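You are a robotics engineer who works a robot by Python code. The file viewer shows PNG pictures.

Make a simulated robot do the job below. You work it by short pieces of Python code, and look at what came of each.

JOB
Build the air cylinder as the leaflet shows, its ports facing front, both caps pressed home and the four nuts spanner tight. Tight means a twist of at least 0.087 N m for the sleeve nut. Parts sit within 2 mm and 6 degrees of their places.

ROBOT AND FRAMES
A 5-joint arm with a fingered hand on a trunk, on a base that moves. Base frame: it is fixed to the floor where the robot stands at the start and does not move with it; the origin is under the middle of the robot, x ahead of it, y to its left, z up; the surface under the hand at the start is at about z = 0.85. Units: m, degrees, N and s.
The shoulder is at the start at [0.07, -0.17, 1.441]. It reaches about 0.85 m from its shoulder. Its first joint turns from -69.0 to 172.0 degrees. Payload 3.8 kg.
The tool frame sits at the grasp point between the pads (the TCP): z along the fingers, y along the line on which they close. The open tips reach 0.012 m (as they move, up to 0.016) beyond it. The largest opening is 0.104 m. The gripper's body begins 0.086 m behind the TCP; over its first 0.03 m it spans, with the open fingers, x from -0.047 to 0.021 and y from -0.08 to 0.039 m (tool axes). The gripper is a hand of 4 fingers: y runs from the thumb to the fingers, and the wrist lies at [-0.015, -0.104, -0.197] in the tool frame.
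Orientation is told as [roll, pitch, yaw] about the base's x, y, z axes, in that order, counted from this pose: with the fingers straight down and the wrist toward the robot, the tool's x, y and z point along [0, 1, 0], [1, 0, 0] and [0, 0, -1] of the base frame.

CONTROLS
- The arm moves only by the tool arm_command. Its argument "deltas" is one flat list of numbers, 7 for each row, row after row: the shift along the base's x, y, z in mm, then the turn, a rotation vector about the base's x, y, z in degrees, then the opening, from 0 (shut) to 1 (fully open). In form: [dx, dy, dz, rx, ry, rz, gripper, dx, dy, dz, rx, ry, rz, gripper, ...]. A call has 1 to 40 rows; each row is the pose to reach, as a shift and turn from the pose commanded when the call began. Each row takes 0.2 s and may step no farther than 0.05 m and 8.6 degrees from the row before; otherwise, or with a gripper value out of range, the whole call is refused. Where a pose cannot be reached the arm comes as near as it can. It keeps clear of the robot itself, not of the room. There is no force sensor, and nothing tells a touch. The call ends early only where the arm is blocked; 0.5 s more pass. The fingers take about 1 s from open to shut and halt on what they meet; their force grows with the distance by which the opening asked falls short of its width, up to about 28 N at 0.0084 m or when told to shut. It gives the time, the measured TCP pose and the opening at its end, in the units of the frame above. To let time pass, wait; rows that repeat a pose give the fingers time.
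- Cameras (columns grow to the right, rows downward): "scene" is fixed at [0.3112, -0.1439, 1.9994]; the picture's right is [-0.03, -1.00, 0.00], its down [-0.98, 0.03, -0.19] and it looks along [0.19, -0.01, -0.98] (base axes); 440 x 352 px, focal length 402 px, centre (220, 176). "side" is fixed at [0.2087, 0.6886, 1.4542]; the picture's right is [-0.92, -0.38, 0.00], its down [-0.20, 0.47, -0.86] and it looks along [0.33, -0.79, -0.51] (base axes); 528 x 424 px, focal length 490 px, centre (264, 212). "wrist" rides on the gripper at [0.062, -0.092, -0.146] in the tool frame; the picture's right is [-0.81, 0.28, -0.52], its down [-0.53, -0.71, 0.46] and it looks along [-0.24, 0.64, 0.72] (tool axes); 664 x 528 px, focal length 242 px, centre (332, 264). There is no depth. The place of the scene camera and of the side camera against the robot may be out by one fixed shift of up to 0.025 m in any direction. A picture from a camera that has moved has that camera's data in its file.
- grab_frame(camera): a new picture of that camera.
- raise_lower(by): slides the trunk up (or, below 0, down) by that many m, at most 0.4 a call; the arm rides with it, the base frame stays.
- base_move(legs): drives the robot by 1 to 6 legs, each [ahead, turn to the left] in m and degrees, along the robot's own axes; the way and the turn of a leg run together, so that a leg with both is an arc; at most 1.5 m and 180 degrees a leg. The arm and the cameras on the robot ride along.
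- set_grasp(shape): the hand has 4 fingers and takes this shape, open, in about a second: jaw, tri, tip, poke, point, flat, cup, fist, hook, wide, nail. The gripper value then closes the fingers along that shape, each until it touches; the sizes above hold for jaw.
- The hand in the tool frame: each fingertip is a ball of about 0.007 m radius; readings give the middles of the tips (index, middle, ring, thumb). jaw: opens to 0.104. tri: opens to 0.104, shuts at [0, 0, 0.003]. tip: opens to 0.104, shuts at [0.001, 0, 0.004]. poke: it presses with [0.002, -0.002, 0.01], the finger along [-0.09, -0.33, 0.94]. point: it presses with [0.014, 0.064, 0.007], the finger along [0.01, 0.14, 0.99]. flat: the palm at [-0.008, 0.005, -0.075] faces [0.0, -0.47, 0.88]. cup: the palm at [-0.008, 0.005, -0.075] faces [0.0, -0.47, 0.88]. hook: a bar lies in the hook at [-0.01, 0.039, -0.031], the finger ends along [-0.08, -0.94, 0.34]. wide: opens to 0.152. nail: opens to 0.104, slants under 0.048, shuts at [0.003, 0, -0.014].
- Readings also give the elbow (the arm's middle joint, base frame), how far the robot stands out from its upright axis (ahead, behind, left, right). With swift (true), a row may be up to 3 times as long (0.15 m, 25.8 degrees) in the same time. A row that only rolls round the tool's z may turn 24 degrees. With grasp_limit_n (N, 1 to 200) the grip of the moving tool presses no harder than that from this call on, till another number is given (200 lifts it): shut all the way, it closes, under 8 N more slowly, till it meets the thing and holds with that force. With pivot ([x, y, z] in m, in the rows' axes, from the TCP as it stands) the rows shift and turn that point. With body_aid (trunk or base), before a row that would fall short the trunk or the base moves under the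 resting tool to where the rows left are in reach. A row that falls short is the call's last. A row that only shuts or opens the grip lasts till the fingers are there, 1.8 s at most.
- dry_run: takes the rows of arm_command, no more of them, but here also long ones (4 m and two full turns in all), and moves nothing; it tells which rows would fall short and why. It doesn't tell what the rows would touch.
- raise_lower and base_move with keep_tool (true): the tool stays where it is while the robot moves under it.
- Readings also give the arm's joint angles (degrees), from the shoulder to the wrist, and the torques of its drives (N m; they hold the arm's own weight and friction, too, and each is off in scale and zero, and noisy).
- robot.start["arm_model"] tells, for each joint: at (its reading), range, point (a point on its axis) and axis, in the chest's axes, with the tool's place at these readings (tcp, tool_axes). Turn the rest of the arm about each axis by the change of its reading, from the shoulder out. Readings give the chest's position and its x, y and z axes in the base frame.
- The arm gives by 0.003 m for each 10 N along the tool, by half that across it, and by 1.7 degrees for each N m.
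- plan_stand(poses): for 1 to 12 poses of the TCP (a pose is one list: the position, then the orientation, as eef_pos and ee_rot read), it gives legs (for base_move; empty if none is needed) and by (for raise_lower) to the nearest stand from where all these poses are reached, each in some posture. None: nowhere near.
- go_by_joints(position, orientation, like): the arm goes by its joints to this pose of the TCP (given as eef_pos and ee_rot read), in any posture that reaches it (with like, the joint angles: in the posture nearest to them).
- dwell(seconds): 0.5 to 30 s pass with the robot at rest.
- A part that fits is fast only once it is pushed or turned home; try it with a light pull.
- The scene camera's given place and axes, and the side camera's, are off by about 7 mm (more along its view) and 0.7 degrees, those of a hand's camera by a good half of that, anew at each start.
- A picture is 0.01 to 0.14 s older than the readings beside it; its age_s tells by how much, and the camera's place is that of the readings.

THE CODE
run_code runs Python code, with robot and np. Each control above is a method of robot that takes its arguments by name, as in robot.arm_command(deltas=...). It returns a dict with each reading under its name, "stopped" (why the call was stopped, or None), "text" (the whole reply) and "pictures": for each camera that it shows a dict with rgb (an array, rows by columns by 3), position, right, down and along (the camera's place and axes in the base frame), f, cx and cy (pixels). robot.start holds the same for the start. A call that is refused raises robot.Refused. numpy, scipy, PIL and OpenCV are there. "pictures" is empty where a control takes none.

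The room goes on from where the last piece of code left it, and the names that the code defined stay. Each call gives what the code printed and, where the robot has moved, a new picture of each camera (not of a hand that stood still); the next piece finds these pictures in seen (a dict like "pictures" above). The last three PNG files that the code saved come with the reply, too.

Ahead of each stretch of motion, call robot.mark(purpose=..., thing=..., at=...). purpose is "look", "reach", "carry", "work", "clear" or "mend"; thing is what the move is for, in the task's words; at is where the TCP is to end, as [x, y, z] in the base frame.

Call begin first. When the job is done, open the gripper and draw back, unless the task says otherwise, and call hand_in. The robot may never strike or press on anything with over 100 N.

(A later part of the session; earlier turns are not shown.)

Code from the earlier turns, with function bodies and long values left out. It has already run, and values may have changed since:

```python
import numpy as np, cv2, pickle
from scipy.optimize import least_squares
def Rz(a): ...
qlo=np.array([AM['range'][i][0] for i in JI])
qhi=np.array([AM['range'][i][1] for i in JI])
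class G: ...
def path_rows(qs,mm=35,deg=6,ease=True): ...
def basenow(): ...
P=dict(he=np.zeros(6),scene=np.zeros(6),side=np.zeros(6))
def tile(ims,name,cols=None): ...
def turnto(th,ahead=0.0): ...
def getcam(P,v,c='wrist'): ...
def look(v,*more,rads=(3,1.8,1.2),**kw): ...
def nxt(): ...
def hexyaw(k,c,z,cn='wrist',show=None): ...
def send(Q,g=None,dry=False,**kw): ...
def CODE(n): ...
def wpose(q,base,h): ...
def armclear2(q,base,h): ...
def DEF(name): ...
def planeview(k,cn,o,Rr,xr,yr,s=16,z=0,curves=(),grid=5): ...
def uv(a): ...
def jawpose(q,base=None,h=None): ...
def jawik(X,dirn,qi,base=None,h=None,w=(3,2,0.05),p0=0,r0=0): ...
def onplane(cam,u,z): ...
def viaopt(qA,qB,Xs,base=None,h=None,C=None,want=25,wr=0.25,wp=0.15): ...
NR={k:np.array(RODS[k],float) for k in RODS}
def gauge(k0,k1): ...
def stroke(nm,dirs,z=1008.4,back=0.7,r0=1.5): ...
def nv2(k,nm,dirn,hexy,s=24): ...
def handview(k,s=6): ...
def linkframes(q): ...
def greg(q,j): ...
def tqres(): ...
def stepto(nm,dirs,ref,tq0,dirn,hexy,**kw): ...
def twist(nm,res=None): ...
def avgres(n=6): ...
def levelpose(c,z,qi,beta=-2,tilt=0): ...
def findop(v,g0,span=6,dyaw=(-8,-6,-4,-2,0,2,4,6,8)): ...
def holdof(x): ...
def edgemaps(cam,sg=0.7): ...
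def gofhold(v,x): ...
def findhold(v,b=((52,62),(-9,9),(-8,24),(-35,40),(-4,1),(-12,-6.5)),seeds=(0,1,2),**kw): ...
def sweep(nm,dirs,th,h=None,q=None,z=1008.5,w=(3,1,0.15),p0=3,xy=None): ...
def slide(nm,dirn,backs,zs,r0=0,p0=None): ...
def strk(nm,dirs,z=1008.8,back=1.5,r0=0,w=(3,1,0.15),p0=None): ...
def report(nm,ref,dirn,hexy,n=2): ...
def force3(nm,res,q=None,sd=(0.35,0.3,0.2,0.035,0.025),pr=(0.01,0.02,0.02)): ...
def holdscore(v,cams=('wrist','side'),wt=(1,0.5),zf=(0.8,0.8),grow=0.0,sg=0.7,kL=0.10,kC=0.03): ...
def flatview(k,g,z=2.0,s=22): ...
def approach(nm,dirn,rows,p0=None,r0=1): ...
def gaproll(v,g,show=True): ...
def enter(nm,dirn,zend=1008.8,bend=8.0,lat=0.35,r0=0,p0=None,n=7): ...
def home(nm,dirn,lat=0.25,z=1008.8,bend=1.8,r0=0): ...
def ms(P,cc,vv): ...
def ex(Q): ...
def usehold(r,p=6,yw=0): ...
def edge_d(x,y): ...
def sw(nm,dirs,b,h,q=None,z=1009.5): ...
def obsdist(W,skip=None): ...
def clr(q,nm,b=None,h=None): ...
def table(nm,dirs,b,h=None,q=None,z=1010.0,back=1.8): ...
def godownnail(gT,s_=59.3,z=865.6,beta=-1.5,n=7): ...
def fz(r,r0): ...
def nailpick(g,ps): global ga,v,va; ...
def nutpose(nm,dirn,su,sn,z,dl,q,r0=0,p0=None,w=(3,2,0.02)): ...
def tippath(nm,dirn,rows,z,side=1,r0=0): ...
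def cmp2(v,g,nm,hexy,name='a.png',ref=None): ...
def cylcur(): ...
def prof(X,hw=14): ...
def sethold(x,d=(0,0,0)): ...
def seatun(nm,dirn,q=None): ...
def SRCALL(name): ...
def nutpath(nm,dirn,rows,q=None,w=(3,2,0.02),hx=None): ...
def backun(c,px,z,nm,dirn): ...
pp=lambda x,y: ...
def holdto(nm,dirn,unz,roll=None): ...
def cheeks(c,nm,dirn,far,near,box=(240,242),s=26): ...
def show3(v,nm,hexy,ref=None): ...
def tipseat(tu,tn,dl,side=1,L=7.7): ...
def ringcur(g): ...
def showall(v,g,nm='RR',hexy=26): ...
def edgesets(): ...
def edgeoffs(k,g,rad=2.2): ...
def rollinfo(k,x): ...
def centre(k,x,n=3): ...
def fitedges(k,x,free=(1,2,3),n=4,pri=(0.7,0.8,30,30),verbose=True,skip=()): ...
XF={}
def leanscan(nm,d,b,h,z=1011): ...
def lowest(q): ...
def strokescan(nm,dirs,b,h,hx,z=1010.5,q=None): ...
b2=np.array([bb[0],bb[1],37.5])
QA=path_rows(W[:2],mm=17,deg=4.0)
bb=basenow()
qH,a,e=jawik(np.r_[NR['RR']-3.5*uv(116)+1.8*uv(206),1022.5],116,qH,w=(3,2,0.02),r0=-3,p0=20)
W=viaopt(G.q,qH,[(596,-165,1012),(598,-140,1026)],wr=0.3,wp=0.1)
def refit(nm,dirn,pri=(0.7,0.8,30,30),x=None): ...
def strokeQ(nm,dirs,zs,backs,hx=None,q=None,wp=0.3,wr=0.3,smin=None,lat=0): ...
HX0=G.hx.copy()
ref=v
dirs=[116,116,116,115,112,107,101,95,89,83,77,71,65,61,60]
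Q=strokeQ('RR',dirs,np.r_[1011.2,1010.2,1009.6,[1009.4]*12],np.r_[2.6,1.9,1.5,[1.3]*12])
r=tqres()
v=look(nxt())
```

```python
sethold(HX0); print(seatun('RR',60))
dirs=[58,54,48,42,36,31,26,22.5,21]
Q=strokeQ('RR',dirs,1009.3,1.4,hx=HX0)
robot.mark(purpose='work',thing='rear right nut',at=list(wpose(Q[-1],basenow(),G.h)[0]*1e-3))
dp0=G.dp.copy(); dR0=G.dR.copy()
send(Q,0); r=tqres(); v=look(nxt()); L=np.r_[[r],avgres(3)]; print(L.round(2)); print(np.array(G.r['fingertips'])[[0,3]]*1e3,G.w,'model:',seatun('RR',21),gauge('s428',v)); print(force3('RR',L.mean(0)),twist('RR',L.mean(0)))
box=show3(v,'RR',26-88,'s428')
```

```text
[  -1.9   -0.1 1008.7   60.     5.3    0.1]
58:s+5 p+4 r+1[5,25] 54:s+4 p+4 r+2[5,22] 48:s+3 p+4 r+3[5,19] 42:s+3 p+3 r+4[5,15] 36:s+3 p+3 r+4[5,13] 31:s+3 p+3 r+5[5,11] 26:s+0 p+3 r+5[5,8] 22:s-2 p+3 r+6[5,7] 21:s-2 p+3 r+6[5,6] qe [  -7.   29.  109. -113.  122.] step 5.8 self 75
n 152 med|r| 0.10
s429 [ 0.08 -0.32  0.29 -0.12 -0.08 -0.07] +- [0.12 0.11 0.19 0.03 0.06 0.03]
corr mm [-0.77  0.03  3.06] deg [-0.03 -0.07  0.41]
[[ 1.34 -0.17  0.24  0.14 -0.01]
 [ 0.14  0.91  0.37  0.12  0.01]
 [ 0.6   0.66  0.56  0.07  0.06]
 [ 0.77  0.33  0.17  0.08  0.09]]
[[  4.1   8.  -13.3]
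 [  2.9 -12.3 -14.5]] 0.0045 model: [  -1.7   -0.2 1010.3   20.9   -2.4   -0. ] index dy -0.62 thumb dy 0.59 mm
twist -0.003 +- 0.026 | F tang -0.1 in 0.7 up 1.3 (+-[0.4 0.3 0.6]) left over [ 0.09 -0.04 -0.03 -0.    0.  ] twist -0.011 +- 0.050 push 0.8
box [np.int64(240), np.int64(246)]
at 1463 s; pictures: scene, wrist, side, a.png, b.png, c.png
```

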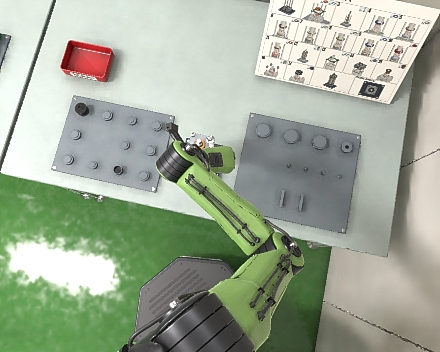

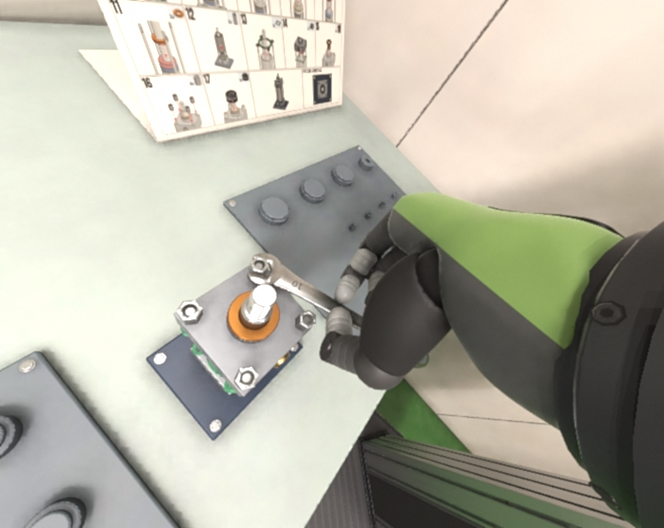

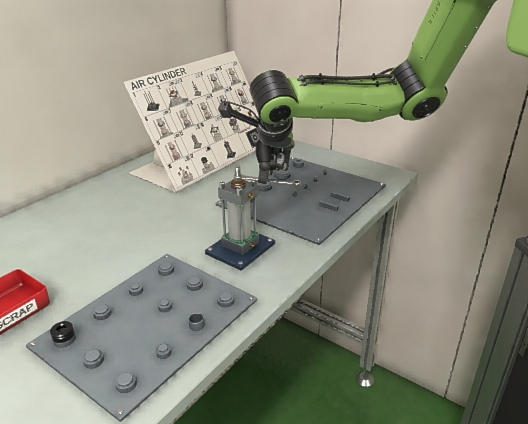

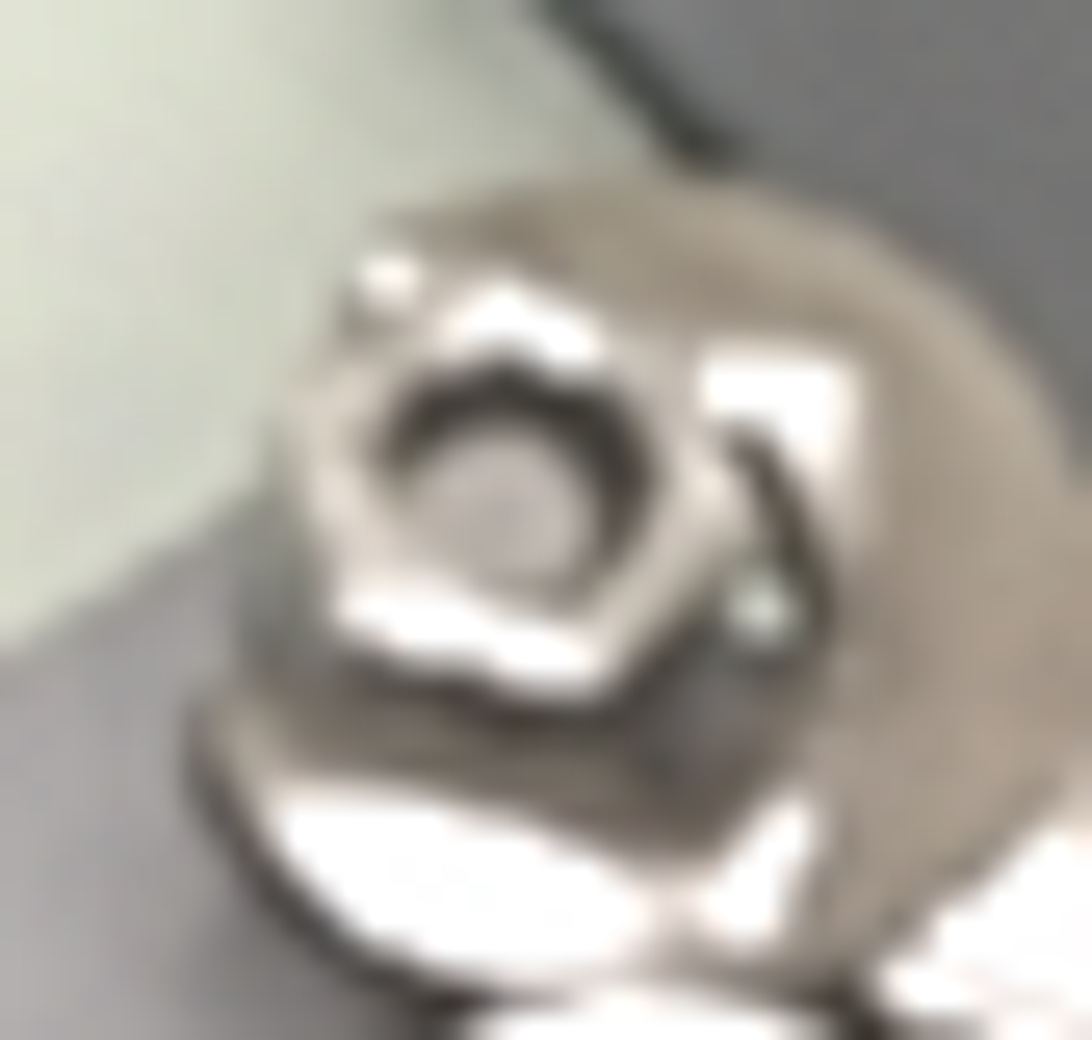

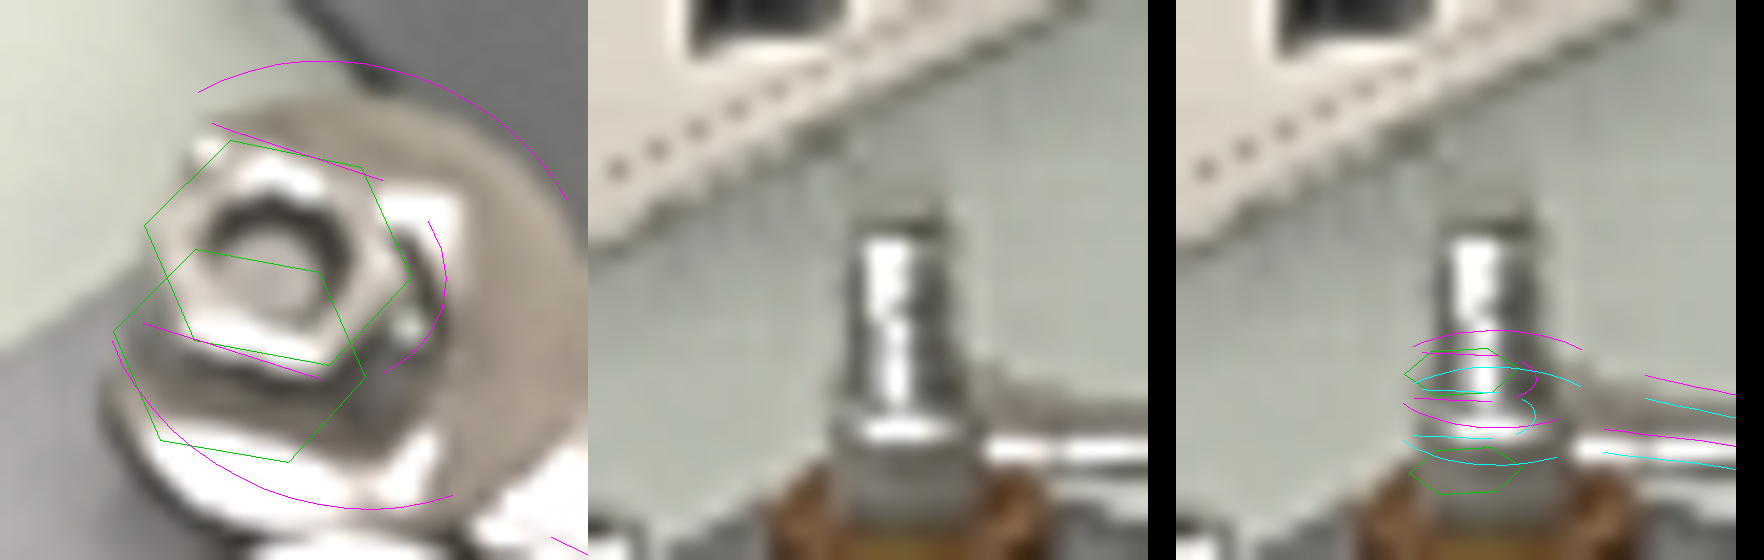

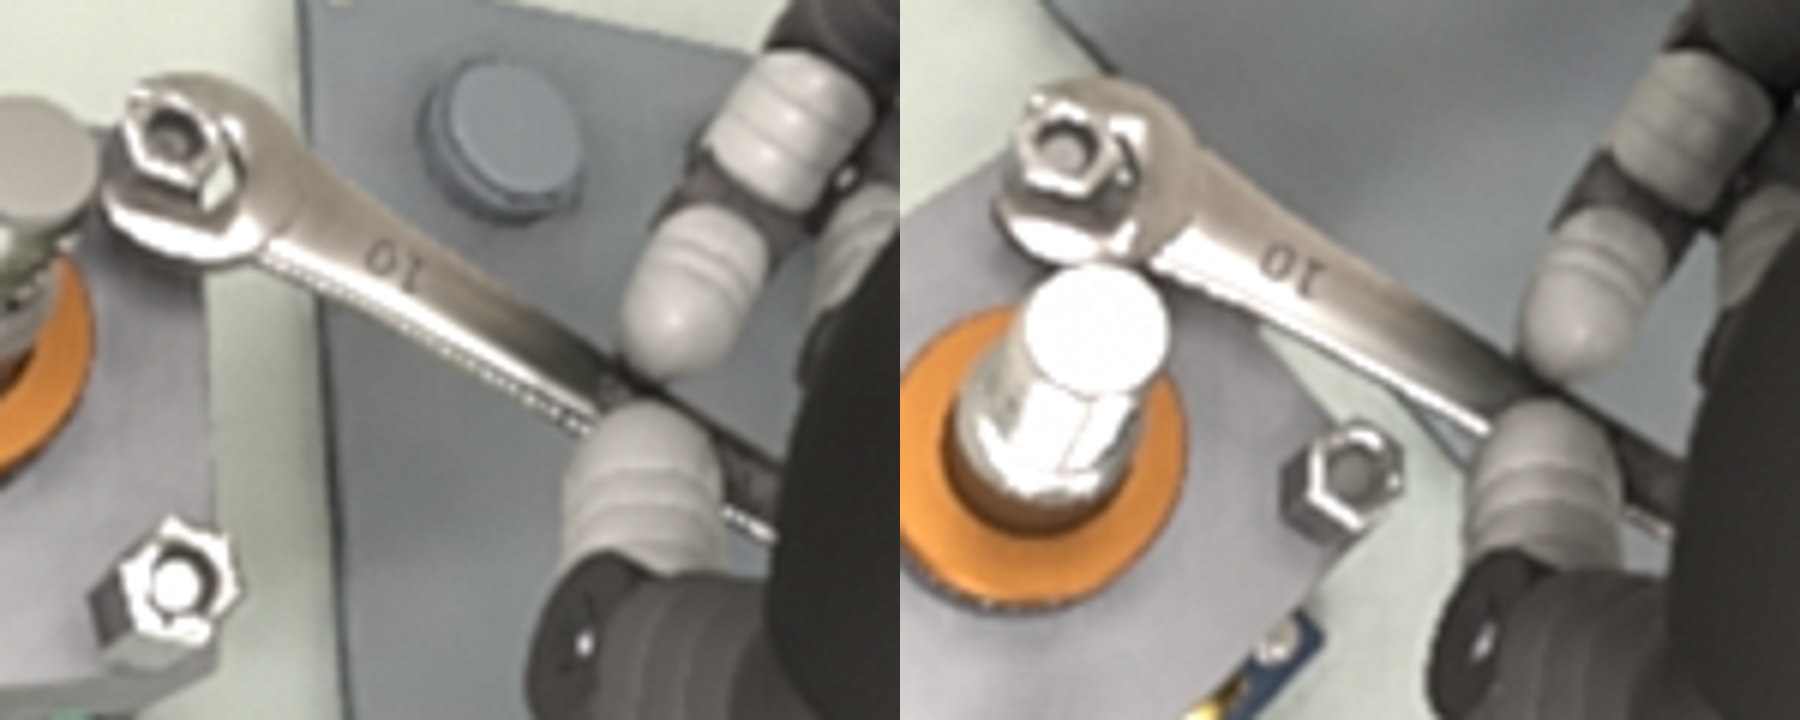

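```python
import re
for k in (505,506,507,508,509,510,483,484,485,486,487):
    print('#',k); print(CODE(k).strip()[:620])
for n in ('holez','hl','hexyaw'): DEF(n)
```

```text
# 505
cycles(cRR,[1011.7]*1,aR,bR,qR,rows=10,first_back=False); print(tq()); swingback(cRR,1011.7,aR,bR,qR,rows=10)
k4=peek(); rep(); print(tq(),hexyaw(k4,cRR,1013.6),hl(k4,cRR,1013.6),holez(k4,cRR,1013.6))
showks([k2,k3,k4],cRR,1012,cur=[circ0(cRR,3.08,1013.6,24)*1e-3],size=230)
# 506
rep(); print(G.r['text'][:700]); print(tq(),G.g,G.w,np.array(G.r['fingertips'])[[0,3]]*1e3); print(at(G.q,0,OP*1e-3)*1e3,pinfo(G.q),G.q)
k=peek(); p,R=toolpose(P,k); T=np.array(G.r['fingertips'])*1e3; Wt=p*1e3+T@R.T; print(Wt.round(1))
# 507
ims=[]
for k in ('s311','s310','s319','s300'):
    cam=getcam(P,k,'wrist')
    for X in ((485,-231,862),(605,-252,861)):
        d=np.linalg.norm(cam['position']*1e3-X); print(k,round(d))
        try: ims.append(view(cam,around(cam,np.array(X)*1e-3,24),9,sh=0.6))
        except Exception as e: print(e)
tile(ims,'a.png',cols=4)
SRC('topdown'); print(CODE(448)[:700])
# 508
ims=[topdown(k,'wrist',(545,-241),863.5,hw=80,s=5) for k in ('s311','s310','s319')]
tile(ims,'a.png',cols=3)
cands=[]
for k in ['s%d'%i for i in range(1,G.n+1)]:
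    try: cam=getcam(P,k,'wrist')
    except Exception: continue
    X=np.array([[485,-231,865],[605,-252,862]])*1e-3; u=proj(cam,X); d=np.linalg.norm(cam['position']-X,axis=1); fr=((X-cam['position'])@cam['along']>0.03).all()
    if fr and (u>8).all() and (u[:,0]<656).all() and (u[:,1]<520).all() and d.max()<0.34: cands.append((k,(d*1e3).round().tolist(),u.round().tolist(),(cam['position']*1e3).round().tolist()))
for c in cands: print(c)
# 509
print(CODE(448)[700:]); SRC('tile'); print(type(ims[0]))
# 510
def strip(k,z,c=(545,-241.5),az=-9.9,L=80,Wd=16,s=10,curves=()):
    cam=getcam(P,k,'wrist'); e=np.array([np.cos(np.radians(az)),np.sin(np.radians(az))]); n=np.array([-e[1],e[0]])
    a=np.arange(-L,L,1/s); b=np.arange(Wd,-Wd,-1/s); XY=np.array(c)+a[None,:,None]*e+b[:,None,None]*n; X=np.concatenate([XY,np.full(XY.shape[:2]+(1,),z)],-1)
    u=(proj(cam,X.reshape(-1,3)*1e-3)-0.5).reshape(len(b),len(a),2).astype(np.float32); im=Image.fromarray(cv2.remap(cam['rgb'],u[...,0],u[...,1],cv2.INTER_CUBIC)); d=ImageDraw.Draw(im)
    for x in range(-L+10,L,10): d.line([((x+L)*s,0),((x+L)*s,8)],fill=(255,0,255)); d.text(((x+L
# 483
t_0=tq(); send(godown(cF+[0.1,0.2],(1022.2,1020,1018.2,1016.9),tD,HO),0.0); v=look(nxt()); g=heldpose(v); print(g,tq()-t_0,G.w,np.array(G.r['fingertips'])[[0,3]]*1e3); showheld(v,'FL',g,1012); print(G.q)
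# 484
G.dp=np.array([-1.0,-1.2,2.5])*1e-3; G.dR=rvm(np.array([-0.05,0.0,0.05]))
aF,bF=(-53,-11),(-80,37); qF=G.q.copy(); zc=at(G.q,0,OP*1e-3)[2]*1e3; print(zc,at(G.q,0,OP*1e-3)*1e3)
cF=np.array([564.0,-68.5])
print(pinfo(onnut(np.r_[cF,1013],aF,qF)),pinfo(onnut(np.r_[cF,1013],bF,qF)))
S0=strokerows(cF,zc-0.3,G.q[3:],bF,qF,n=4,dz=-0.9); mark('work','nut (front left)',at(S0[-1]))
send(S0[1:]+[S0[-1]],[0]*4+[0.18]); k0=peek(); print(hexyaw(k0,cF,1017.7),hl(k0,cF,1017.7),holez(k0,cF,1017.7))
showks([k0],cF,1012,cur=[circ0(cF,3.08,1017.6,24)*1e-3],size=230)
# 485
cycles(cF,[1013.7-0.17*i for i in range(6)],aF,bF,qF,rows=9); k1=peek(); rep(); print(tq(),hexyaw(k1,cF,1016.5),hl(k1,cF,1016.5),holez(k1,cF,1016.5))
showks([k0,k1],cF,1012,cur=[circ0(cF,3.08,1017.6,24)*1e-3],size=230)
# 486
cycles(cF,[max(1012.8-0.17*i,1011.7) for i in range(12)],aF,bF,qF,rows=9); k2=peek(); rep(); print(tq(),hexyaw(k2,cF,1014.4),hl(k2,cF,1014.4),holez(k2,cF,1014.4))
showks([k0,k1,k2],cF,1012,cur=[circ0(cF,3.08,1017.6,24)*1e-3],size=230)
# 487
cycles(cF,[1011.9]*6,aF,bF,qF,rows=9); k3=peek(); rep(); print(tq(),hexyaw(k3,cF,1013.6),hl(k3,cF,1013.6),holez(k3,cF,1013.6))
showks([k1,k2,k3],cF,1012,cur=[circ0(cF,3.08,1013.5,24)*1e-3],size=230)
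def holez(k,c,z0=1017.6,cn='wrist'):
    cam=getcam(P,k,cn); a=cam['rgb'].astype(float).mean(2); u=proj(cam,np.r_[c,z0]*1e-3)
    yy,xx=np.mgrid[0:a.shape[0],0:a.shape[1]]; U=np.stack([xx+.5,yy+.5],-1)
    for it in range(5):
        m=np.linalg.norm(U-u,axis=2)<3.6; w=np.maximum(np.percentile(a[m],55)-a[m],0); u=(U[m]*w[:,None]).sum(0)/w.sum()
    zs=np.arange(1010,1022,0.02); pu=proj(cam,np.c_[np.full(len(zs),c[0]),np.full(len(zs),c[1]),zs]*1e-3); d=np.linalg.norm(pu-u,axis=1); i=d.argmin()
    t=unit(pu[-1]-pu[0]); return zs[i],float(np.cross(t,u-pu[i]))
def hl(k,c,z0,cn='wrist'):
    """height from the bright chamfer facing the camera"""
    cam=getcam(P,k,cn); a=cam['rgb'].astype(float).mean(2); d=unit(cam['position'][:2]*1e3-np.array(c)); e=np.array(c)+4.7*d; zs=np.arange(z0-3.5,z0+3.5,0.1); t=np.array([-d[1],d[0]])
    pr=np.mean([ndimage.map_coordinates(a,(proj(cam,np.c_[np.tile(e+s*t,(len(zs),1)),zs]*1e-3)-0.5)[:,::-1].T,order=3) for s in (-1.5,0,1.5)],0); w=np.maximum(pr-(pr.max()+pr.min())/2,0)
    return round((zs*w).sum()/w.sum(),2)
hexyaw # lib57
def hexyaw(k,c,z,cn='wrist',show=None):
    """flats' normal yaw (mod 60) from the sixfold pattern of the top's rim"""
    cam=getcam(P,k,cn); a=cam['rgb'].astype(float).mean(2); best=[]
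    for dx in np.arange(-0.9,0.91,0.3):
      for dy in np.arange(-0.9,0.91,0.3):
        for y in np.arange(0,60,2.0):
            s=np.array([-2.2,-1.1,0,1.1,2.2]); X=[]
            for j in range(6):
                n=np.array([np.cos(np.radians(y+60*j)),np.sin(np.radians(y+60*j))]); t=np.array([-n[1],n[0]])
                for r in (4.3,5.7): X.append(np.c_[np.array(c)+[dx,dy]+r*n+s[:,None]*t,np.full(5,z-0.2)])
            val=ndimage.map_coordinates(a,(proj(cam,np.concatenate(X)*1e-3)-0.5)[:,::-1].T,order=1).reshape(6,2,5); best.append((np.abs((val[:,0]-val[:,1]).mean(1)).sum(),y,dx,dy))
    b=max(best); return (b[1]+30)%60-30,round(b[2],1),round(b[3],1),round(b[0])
at 1463 s; pictures: none, as the robot has not moved
```

```python
ims=[]
for k in ('s428','s429'):
    c=getcam(P,k)
    for nm in ('FR','RR','RL','FL'):
        X=np.r_[NR[nm],1013.4]; d=c['position']*1e3-X; az=np.degrees(np.arctan2(d[1],d[0])); zen=np.degrees(np.arctan2(np.hypot(*d[:2]),d[2])); print(k,nm,'dist %.0f zenith %.1f'%(np.linalg.norm(d),zen))
        ims.append(planeview(k,'wrist',X,Rz(az+90),(-8,8),(-8,8),s=26,z=0,curves=[(circ0((0,0),3.05,0,32),(0,255,0))],grid=50))
tile(ims,'a.png',cols=4)
```

```text
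s428 FR dist 140 zenith 22.5
s428 RR dist 155 zenith 33.8
s428 RL dist 149 zenith 29.8
s428 FL dist 132 zenith 12.6
s429 FR dist 152 zenith 23.6
s429 RR dist 156 zenith 27.3
s429 RL dist 145 zenith 16.8
s429 FL dist 140 zenith 6.8
at 1463 s; pictures: a.png
```

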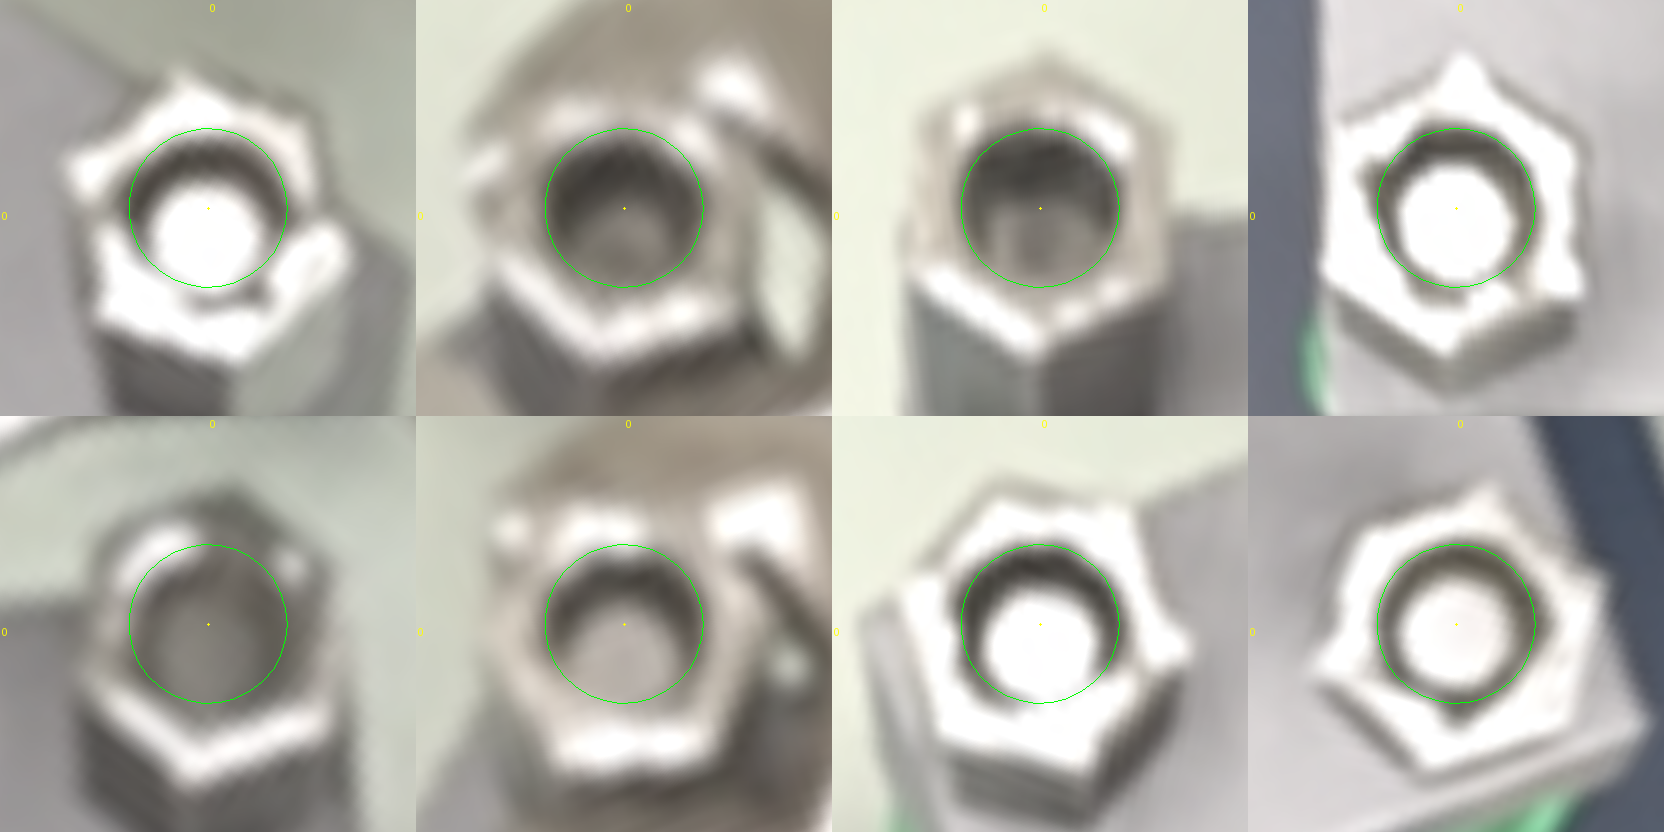

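```python
HXE=G.hx.copy(); print(HXE)
def zcon(s): return 1013.5+7.3*np.sin(np.radians(abs(s)))+2.1*np.cos(np.radians(s))-0.35
def freeQ(nm,rows,q=None,hx=None,wl=1.0,ws=0.0):
    """rows: dir, along, across, z, lean[, roll in the pinch]; the lean is given up where the arm has no room for it"""
    Q=[];q=G.q if q is None else q; hx=G.hx.copy() if hx is None else np.array(hx,float); o=[]
    for r in rows:
        if len(r)>5: hx[3]=r[5]
        sethold(hx); X=np.r_[NR[nm]+r[1]*uv(r[0])+r[2]*uv(r[0]+90),r[3]]; qp=q.copy()
        def f(y): c,a=jawpose(y); return np.r_[10*(c-X),3*(a[0]-r[0]),wl*(a[2]-r[4]),0.06*(y-qp)]
        q=least_squares(f,np.clip(q,qlo+2.1,qhi-2.1),bounds=(qlo+2,qhi-2),max_nfev=30).x; Q.append(q); c,a=jawpose(q); cl=clr(q,None); o.append('%.0f:s%+.0f l%+.1f[%.0f,%.0f]'%(a[0],a[1],a[2],cl[0],cl[1])); assert np.linalg.norm(c-X)<0.4
    Q=np.array(Q); print(' '.join(o),'qe',q.round(),'step',np.abs(np.diff(np.r_[[G.q],Q],axis=0)).max().round(1)); return Q
hx=HX0.copy(); hx[3]=5.5; sethold(hx); print(seatun('RR',21))
Q=freeQ('RR',[(22.5,-1.7,-0.1,1010.2,0),(24.5,-2,0,1010.3,0),(25,-3.5,0,1011.3,0),(25,-6,0,1014,0),(26,-8,0,1017.5,0),(30,-8.5,0,1019.5,0),(36,-8,0.2,1020,0),(43,-7.3,0.4,1020.3,0),(50,-6.6,0.6,1020.5,-0.5),(57,-5.9,0.8,1020.7,-1),(64,-5.2,1,1020.9,-1.5),(71,-4.5,1.2,1021,-2),(78,-3.8,1.4,1021.1,-2.5),(83,-3.3,1.5,1021.2,-3),(85,-3,1.5,1021.2,-3.2)])
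robot.mark(purpose='work',thing='rear right nut',at=list(wpose(Q[-1],basenow(),G.h)[0]*1e-3))
send(Q,0); v=look(nxt()); print(np.array(G.r['fingertips'])[[0,3]]*1e3,G.w,'model:',seatun('RR',85),hexyaw(v,NR['RR'],1013.5))
refit('RR',85,pri=(0.7,0.4,30,30)); box=show3(v,'RR',-5,'s426')
```

```text
[56.9208  2.3338  3.1327  6.0627 -2.7    -8.2   ]
[  -1.6   -0.2 1009.9   21.    -2.1    0.6]
23:s-1 l+0.4[3,7] 25:s-0 l+0.1[2,9] 25:s-0 l-0.0[1,11] 25:s-2 l-0.1[0,13] 26:s-4 l-0.3[2,16] 30:s-9 l-0.3[5,18] 36:s-16 l-0.3[6,19] 43:s-21 l-0.2[7,21] 50:s-24 l-0.7[7,23] 57:s-26 l-1.1[7,27] 64:s-27 l-1.6[7,32] 71:s-29 l-2.1[7,37] 78:s-33 l-2.8[6,40] 83:s-36 l-4.6[6,39] 85:s-35 l-5.9[6,40] qe [-39.  57.  93.  -9. 120.] step 13.8
Traceback (most recent call last):
  File "code743", line 15, in <module>
    send(Q,0); v=look(nxt()); print(np.array(G.r['fingertips'])[[0,3]]*1e3,G.w,'model:',seatun('RR',85),hexyaw(v,NR['RR'],1013.5))
    ~~~~^^^^^
Refused: row 7 steps farther than a row can; nothing moved
at 1463 s; pictures: scene, wrist, side
```

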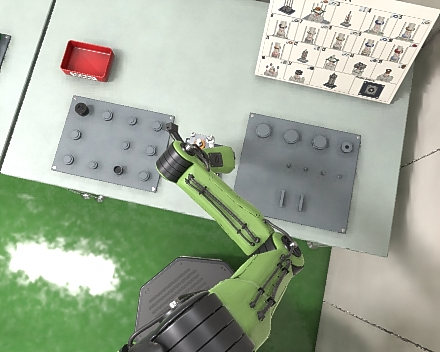

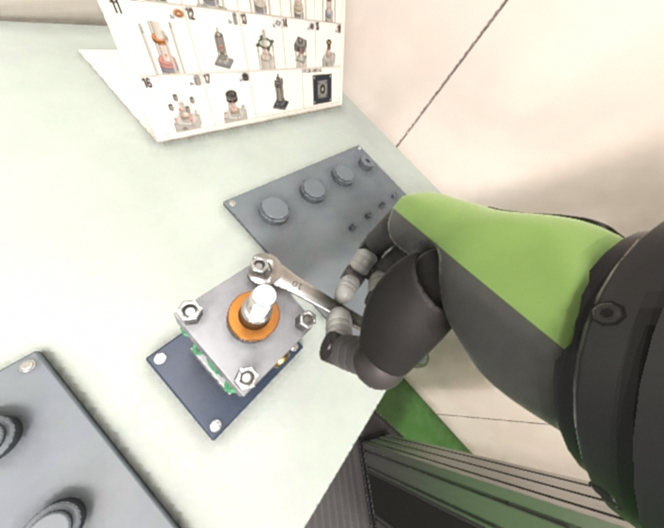

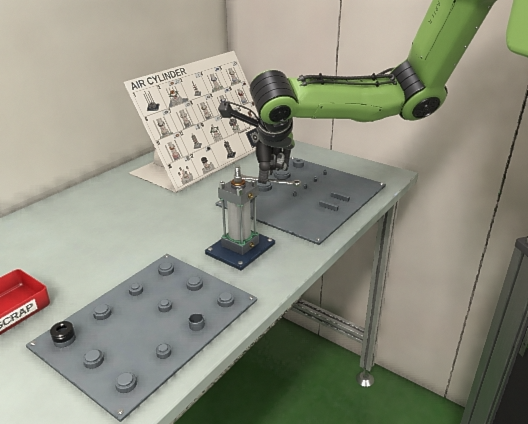

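```python
def freeQ(nm,rows,q=None,hx=None,wl=1.0,ws=0.25):
    """rows: dir, along, across, z, lean, slope wanted; the lean is given up where the arm has no room for it"""
    Q=[];q=G.q if q is None else q; q_0=q.copy(); hx=G.hx.copy() if hx is None else np.array(hx,float); o=[]; sethold(hx)
    for r in rows:
        X=np.r_[NR[nm]+r[1]*uv(r[0])+r[2]*uv(r[0]+90),r[3]]; qp=q.copy(); w_=(r[6] if len(r)>6 else ws)
        def f(y): c,a=jawpose(y); return np.r_[10*(c-X),3*(a[0]-r[0]),wl*(a[2]-r[4]),w_*(a[1]-r[5]),0.03*(y-qp)]
        q=least_squares(f,np.clip(q,qlo+2.1,qhi-2.1),bounds=(qlo+2,qhi-2),max_nfev=30).x; Q.append(q); c,a=jawpose(q); cl=clr(q,None); o.append('%.0f:s%+.0f l%+.1f[%.0f,%.0f]'%(a[0],a[1],a[2],cl[0],cl[1])); assert np.linalg.norm(c-X)<0.4 and abs(a[1]-r[5])<10 and cl[1]>3,o
    Q=np.array(Q); st=np.abs(np.diff(np.r_[[q_0],Q],axis=0)).max(); print(' '.join(o),'qe',q.round(),'step %.1f'%st); assert st<10; return Q
rows=[(22.5,-1.7,-0.1,1010.2,0.4,-1),(24.5,-2,0,1010.3,0,0),(25,-3.5,0,1011.3,0,0),(25,-6,0,1014,0,0),(26,-8,0,1017.5,0,0),(30,-8.5,0,1019.5,0,1),(36,-8,0.2,1020,0,3),(43,-7.3,0.4,1020.3,0,6),(50,-6.6,0.6,1020.5,-0.5,8),(57,-5.9,0.8,1020.7,-1,10),(64,-5.2,1,1020.9,-1.5,12),(71,-4.5,1.2,1021,-2,14),(78,-3.8,1.4,1021.1,-2.5,16),(83,-3.3,1.5,1021.2,-3,17,0.1),(85,-3,1.5,1021.2,-3.2,17,0.02)]
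Q=freeQ('RR',rows)
robot.mark(purpose='work',thing='rear right nut',at=list(wpose(Q[-1],basenow(),G.h)[0]*1e-3))
send(Q,0); v=look(nxt()); print(np.array(G.r['fingertips'])[[0,3]]*1e3,G.w,'model:',seatun('RR',85),hexyaw(v,NR['RR'],1013.5))
refit('RR',85,pri=(0.7,0.4,30,30)); box=show3(v,'RR',-5,'s426')
```

```text
23:s-1 l+0.4[3,7] 25:s-0 l+0.1[2,9] 25:s-0 l-0.0[1,11] 25:s-1 l-0.2[0,14] 26:s-1 l-0.6[2,17] 30:s+1 l-1.2[4,21] 36:s+5 l-1.7[4,25] 43:s+9 l-1.6[3,29] 50:s+13 l-1.2[3,33] 57:s+14 l-1.5[3,36] 64:s+15 l-1.8[3,40] 71:s+17 l-2.2[3,44] 78:s+18 l-2.7[3,47] 83:s+19 l-3.0[3,50] 85:s+20 l-3.2[3,51] qe [-17.  44. 114. -91.  67.] step 8.5
n 172 med|r| 0.12
s430 [-0.64 -0.64 -0.75 -0.15 -0.   -0.13] +- [0.18 0.1  0.13 0.03 0.05 0.04]
corr mm [-1.04  0.08  2.03] deg [ 0.09 -0.03  0.31]
[[  3.5   7.4 -12.7]
 [  1.5 -12.  -13.9]] 0.0044 model: [  -3.     1.7 1020.3   84.9   19.4   -3.2] (np.float64(-18.0), np.float64(-0.6), np.float64(0.6), 319)
s430 [54.3  4.2 11.9  0.9 -2.7 -8.2] res {'far out': '11:0.03', 'near in': '8:-0.05', 'far in': '8:0.04', 'near out': '11:-0.05'} angles [81.  26.3  2.6] [ 594.6 -131.7 1014. ]
seat [  -8.8    1.2 1014.    81.    26.3    2.6]
box [np.int64(233), np.int64(248)]
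at 1466 s; pictures: scene, wrist, side, a.png, b.png, c.png
```

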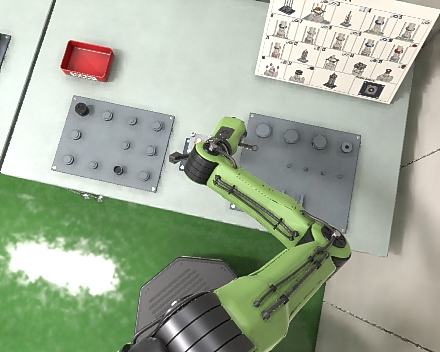

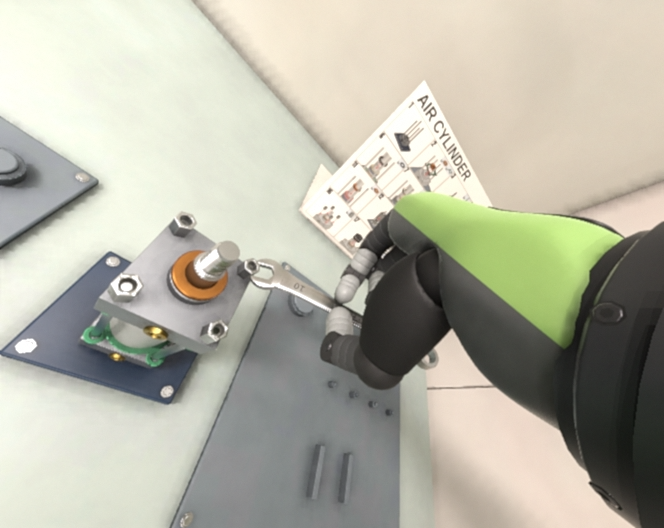

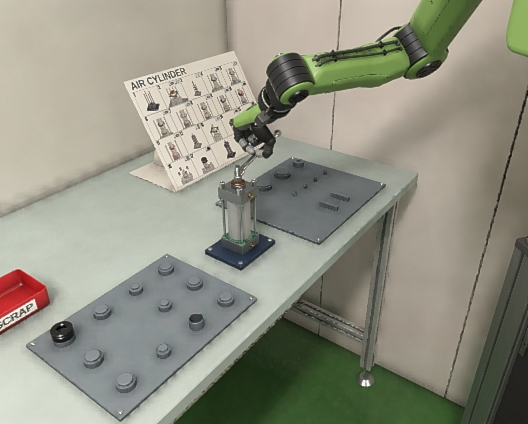

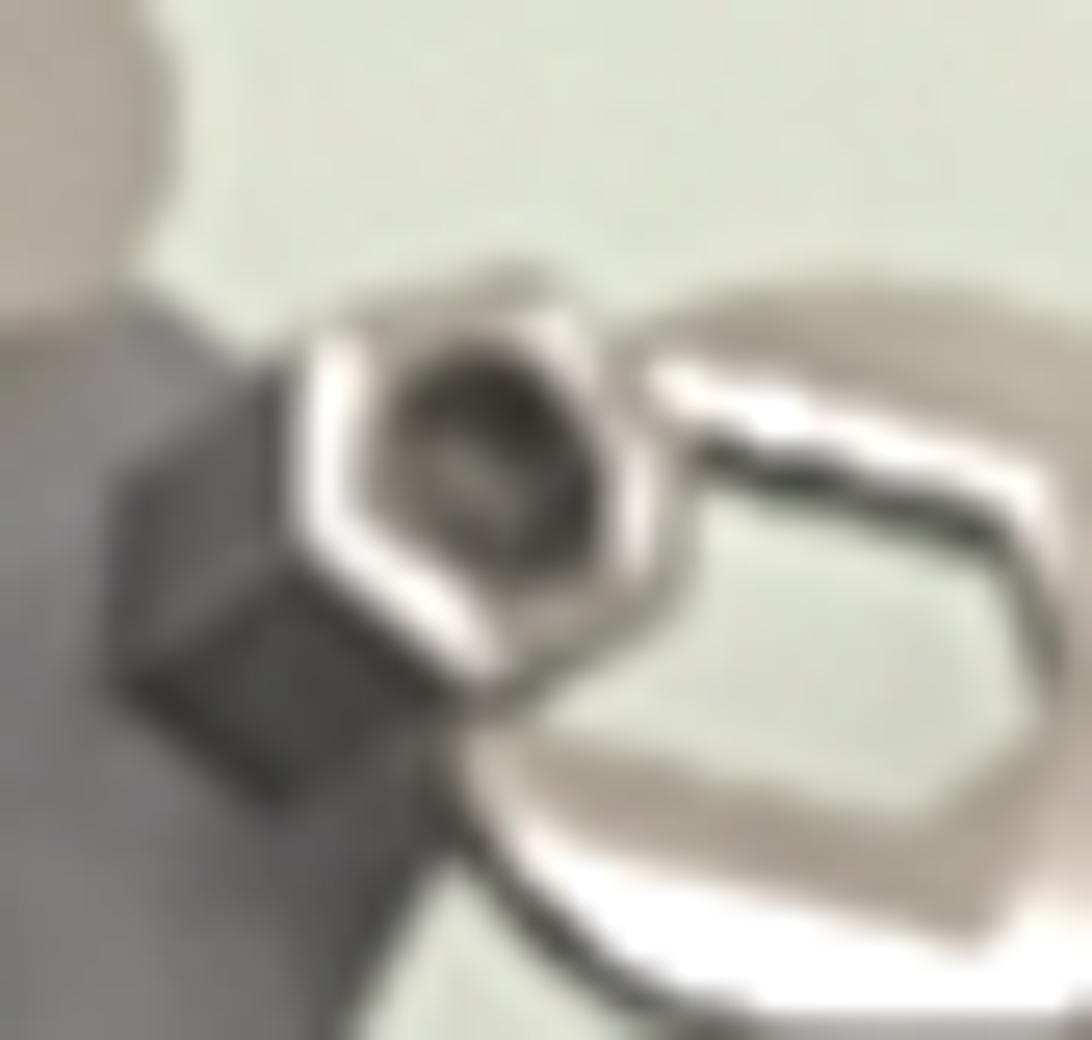

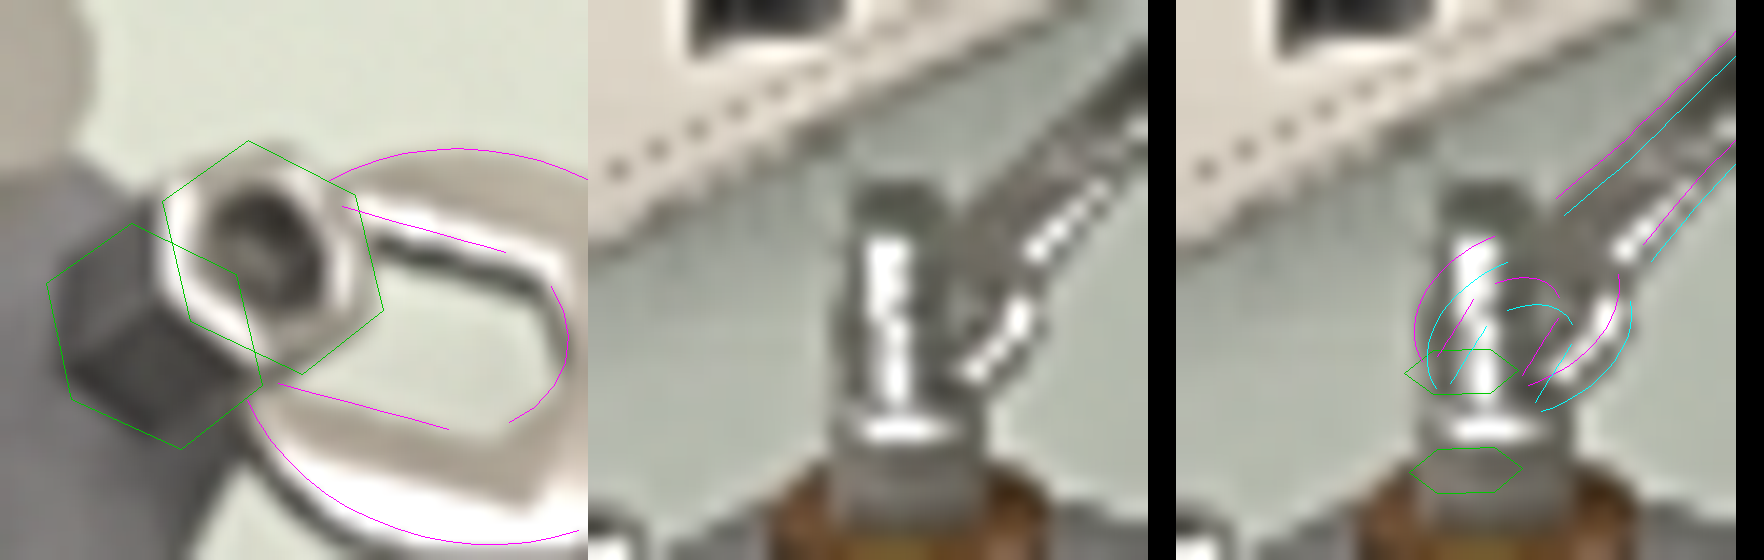

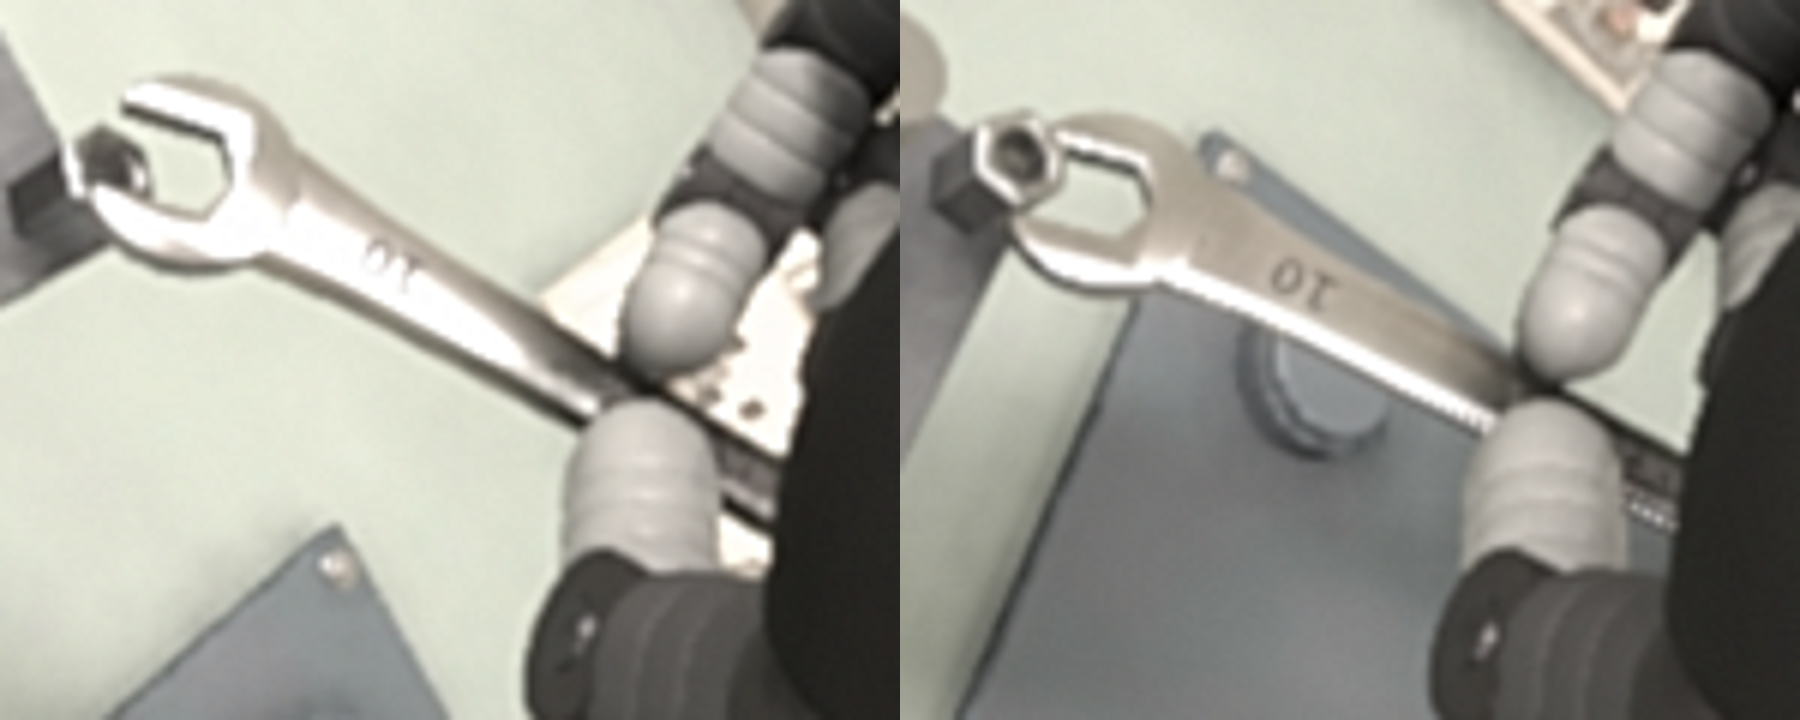

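```python
hx=XF[v].copy(); sethold(hx); s0=seatun('RR',81); print(s0)
Q1=freeQ('RR',[(81,-10,1.2,1014.6,2.6,26.3),(81,-13,1.2,1016,2.6,26.3),(81,-16,1.2,1018,2.6,26.3),(82,-17,1.2,1022,2.6,27)])
hx2=np.array([55.5,3.2,9,1.5,-2.7,-8.2]); sethold(hx2); print(seatun('RR',82,Q1[-1]))
Q2=freeQ('RR',[(87,-13.5,1.3,1026.5,1,26),(94,-11.5,1.3,1027.5,0.3,27),(101,-10,1.3,1028,-0.5,28),(108,-8.5,1.4,1028,-1.2,29),(115,-7,1.4,1027.5,-2,30),(122,-5.5,1.5,1027,-2.6,31,0.1),(128,-4.3,1.5,1026.3,-3,32,0.05),(132,-3.5,1.5,1025.7,-3.2,33,0.02)],q=Q1[-1])
Q=np.r_[Q1,Q2]; print(min(armclear2(q,basenow(),G.h)[0] for q in Q))
robot.mark(purpose='mend',thing='rear right nut',at=list(wpose(Q[-1],basenow(),G.h)[0]*1e-3))
send(Q,0); v=look(nxt()); print(np.array(G.r['fingertips'])[[0,3]]*1e3,G.w,'model:',seatun('RR',132),hexyaw(v,NR['RR'],1013.5))
x=findhold(v,b=((53,58),(0,6),(0,14),(-6,10),(-2.8,-2.6),(-8.3,-8.1)),seeds=(0,),zf=(0.9,0.5),wt=(1,0.5),grow=0.2)
refit('RR',132,x=x); box=show3(v,'RR',-18,'s426')
```

```text
[  -8.9    0.6 1014.    81.    26.3    2.6]
81:s+26 l+2.6[0,52] 81:s+27 l+2.5[3,55] 81:s+28 l+2.5[5,58] 82:s+29 l+2.5[7,62] qe [-17.  45. 115. -93.  66.] step 1.2
[ -14.5    1.7 1023.9   83.5   26.1    1.5]
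87:s+27 l+0.9[8,64] 94:s+28 l+0.2[9,63] 101:s+29 l-0.6[9,63] 108:s+30 l-1.3[9,62] 115:s+30 l-2.0[8,60] 122:s+31 l-2.6[8,59] 128:s+31 l-3.0[7,58] 132:s+30 l-3.2[6,57] qe [-35.  66. 112. -44.  57.] step 7.9
96
n 181 med|r| 0.14
s431 [-0.08 -0.41  0.13 -0.07 -0.06 -0.09] +- [0.17 0.09 0.15 0.03 0.05 0.03]
corr mm [-1.04  0.92  2.63] deg [-0.15 -0.16  0.29]
[[  3.5   7.4 -12.7]
 [  3.2 -12.  -15.8]] 0.0044 model: [  -3.     0.9 1026.   132.    30.5   -3.1] (np.float64(22.0), np.float64(-0.6), np.float64(-0.3), 288)
score 1.632 [54.2  4.9 13.2  6.2 -2.6 -8.3] seat [55.7  0.5  4.2]
s431 [54.7  3.9 11.6 -2.8 -2.6 -8.3] res {'far out': '12:0.08', 'near in': '9:-0.21', 'far in': '9:0.05', 'near out': '12:-0.20'} angles [128.8  31.7   0.8] [ 599.7 -126.9 1024.6]
seat [  -5.     0.3 1024.6  128.8   31.7    0.8]
box [np.int64(227), np.int64(256)]
at 1469 s; pictures: scene, wrist, side, a.png, b.png, c.png
```

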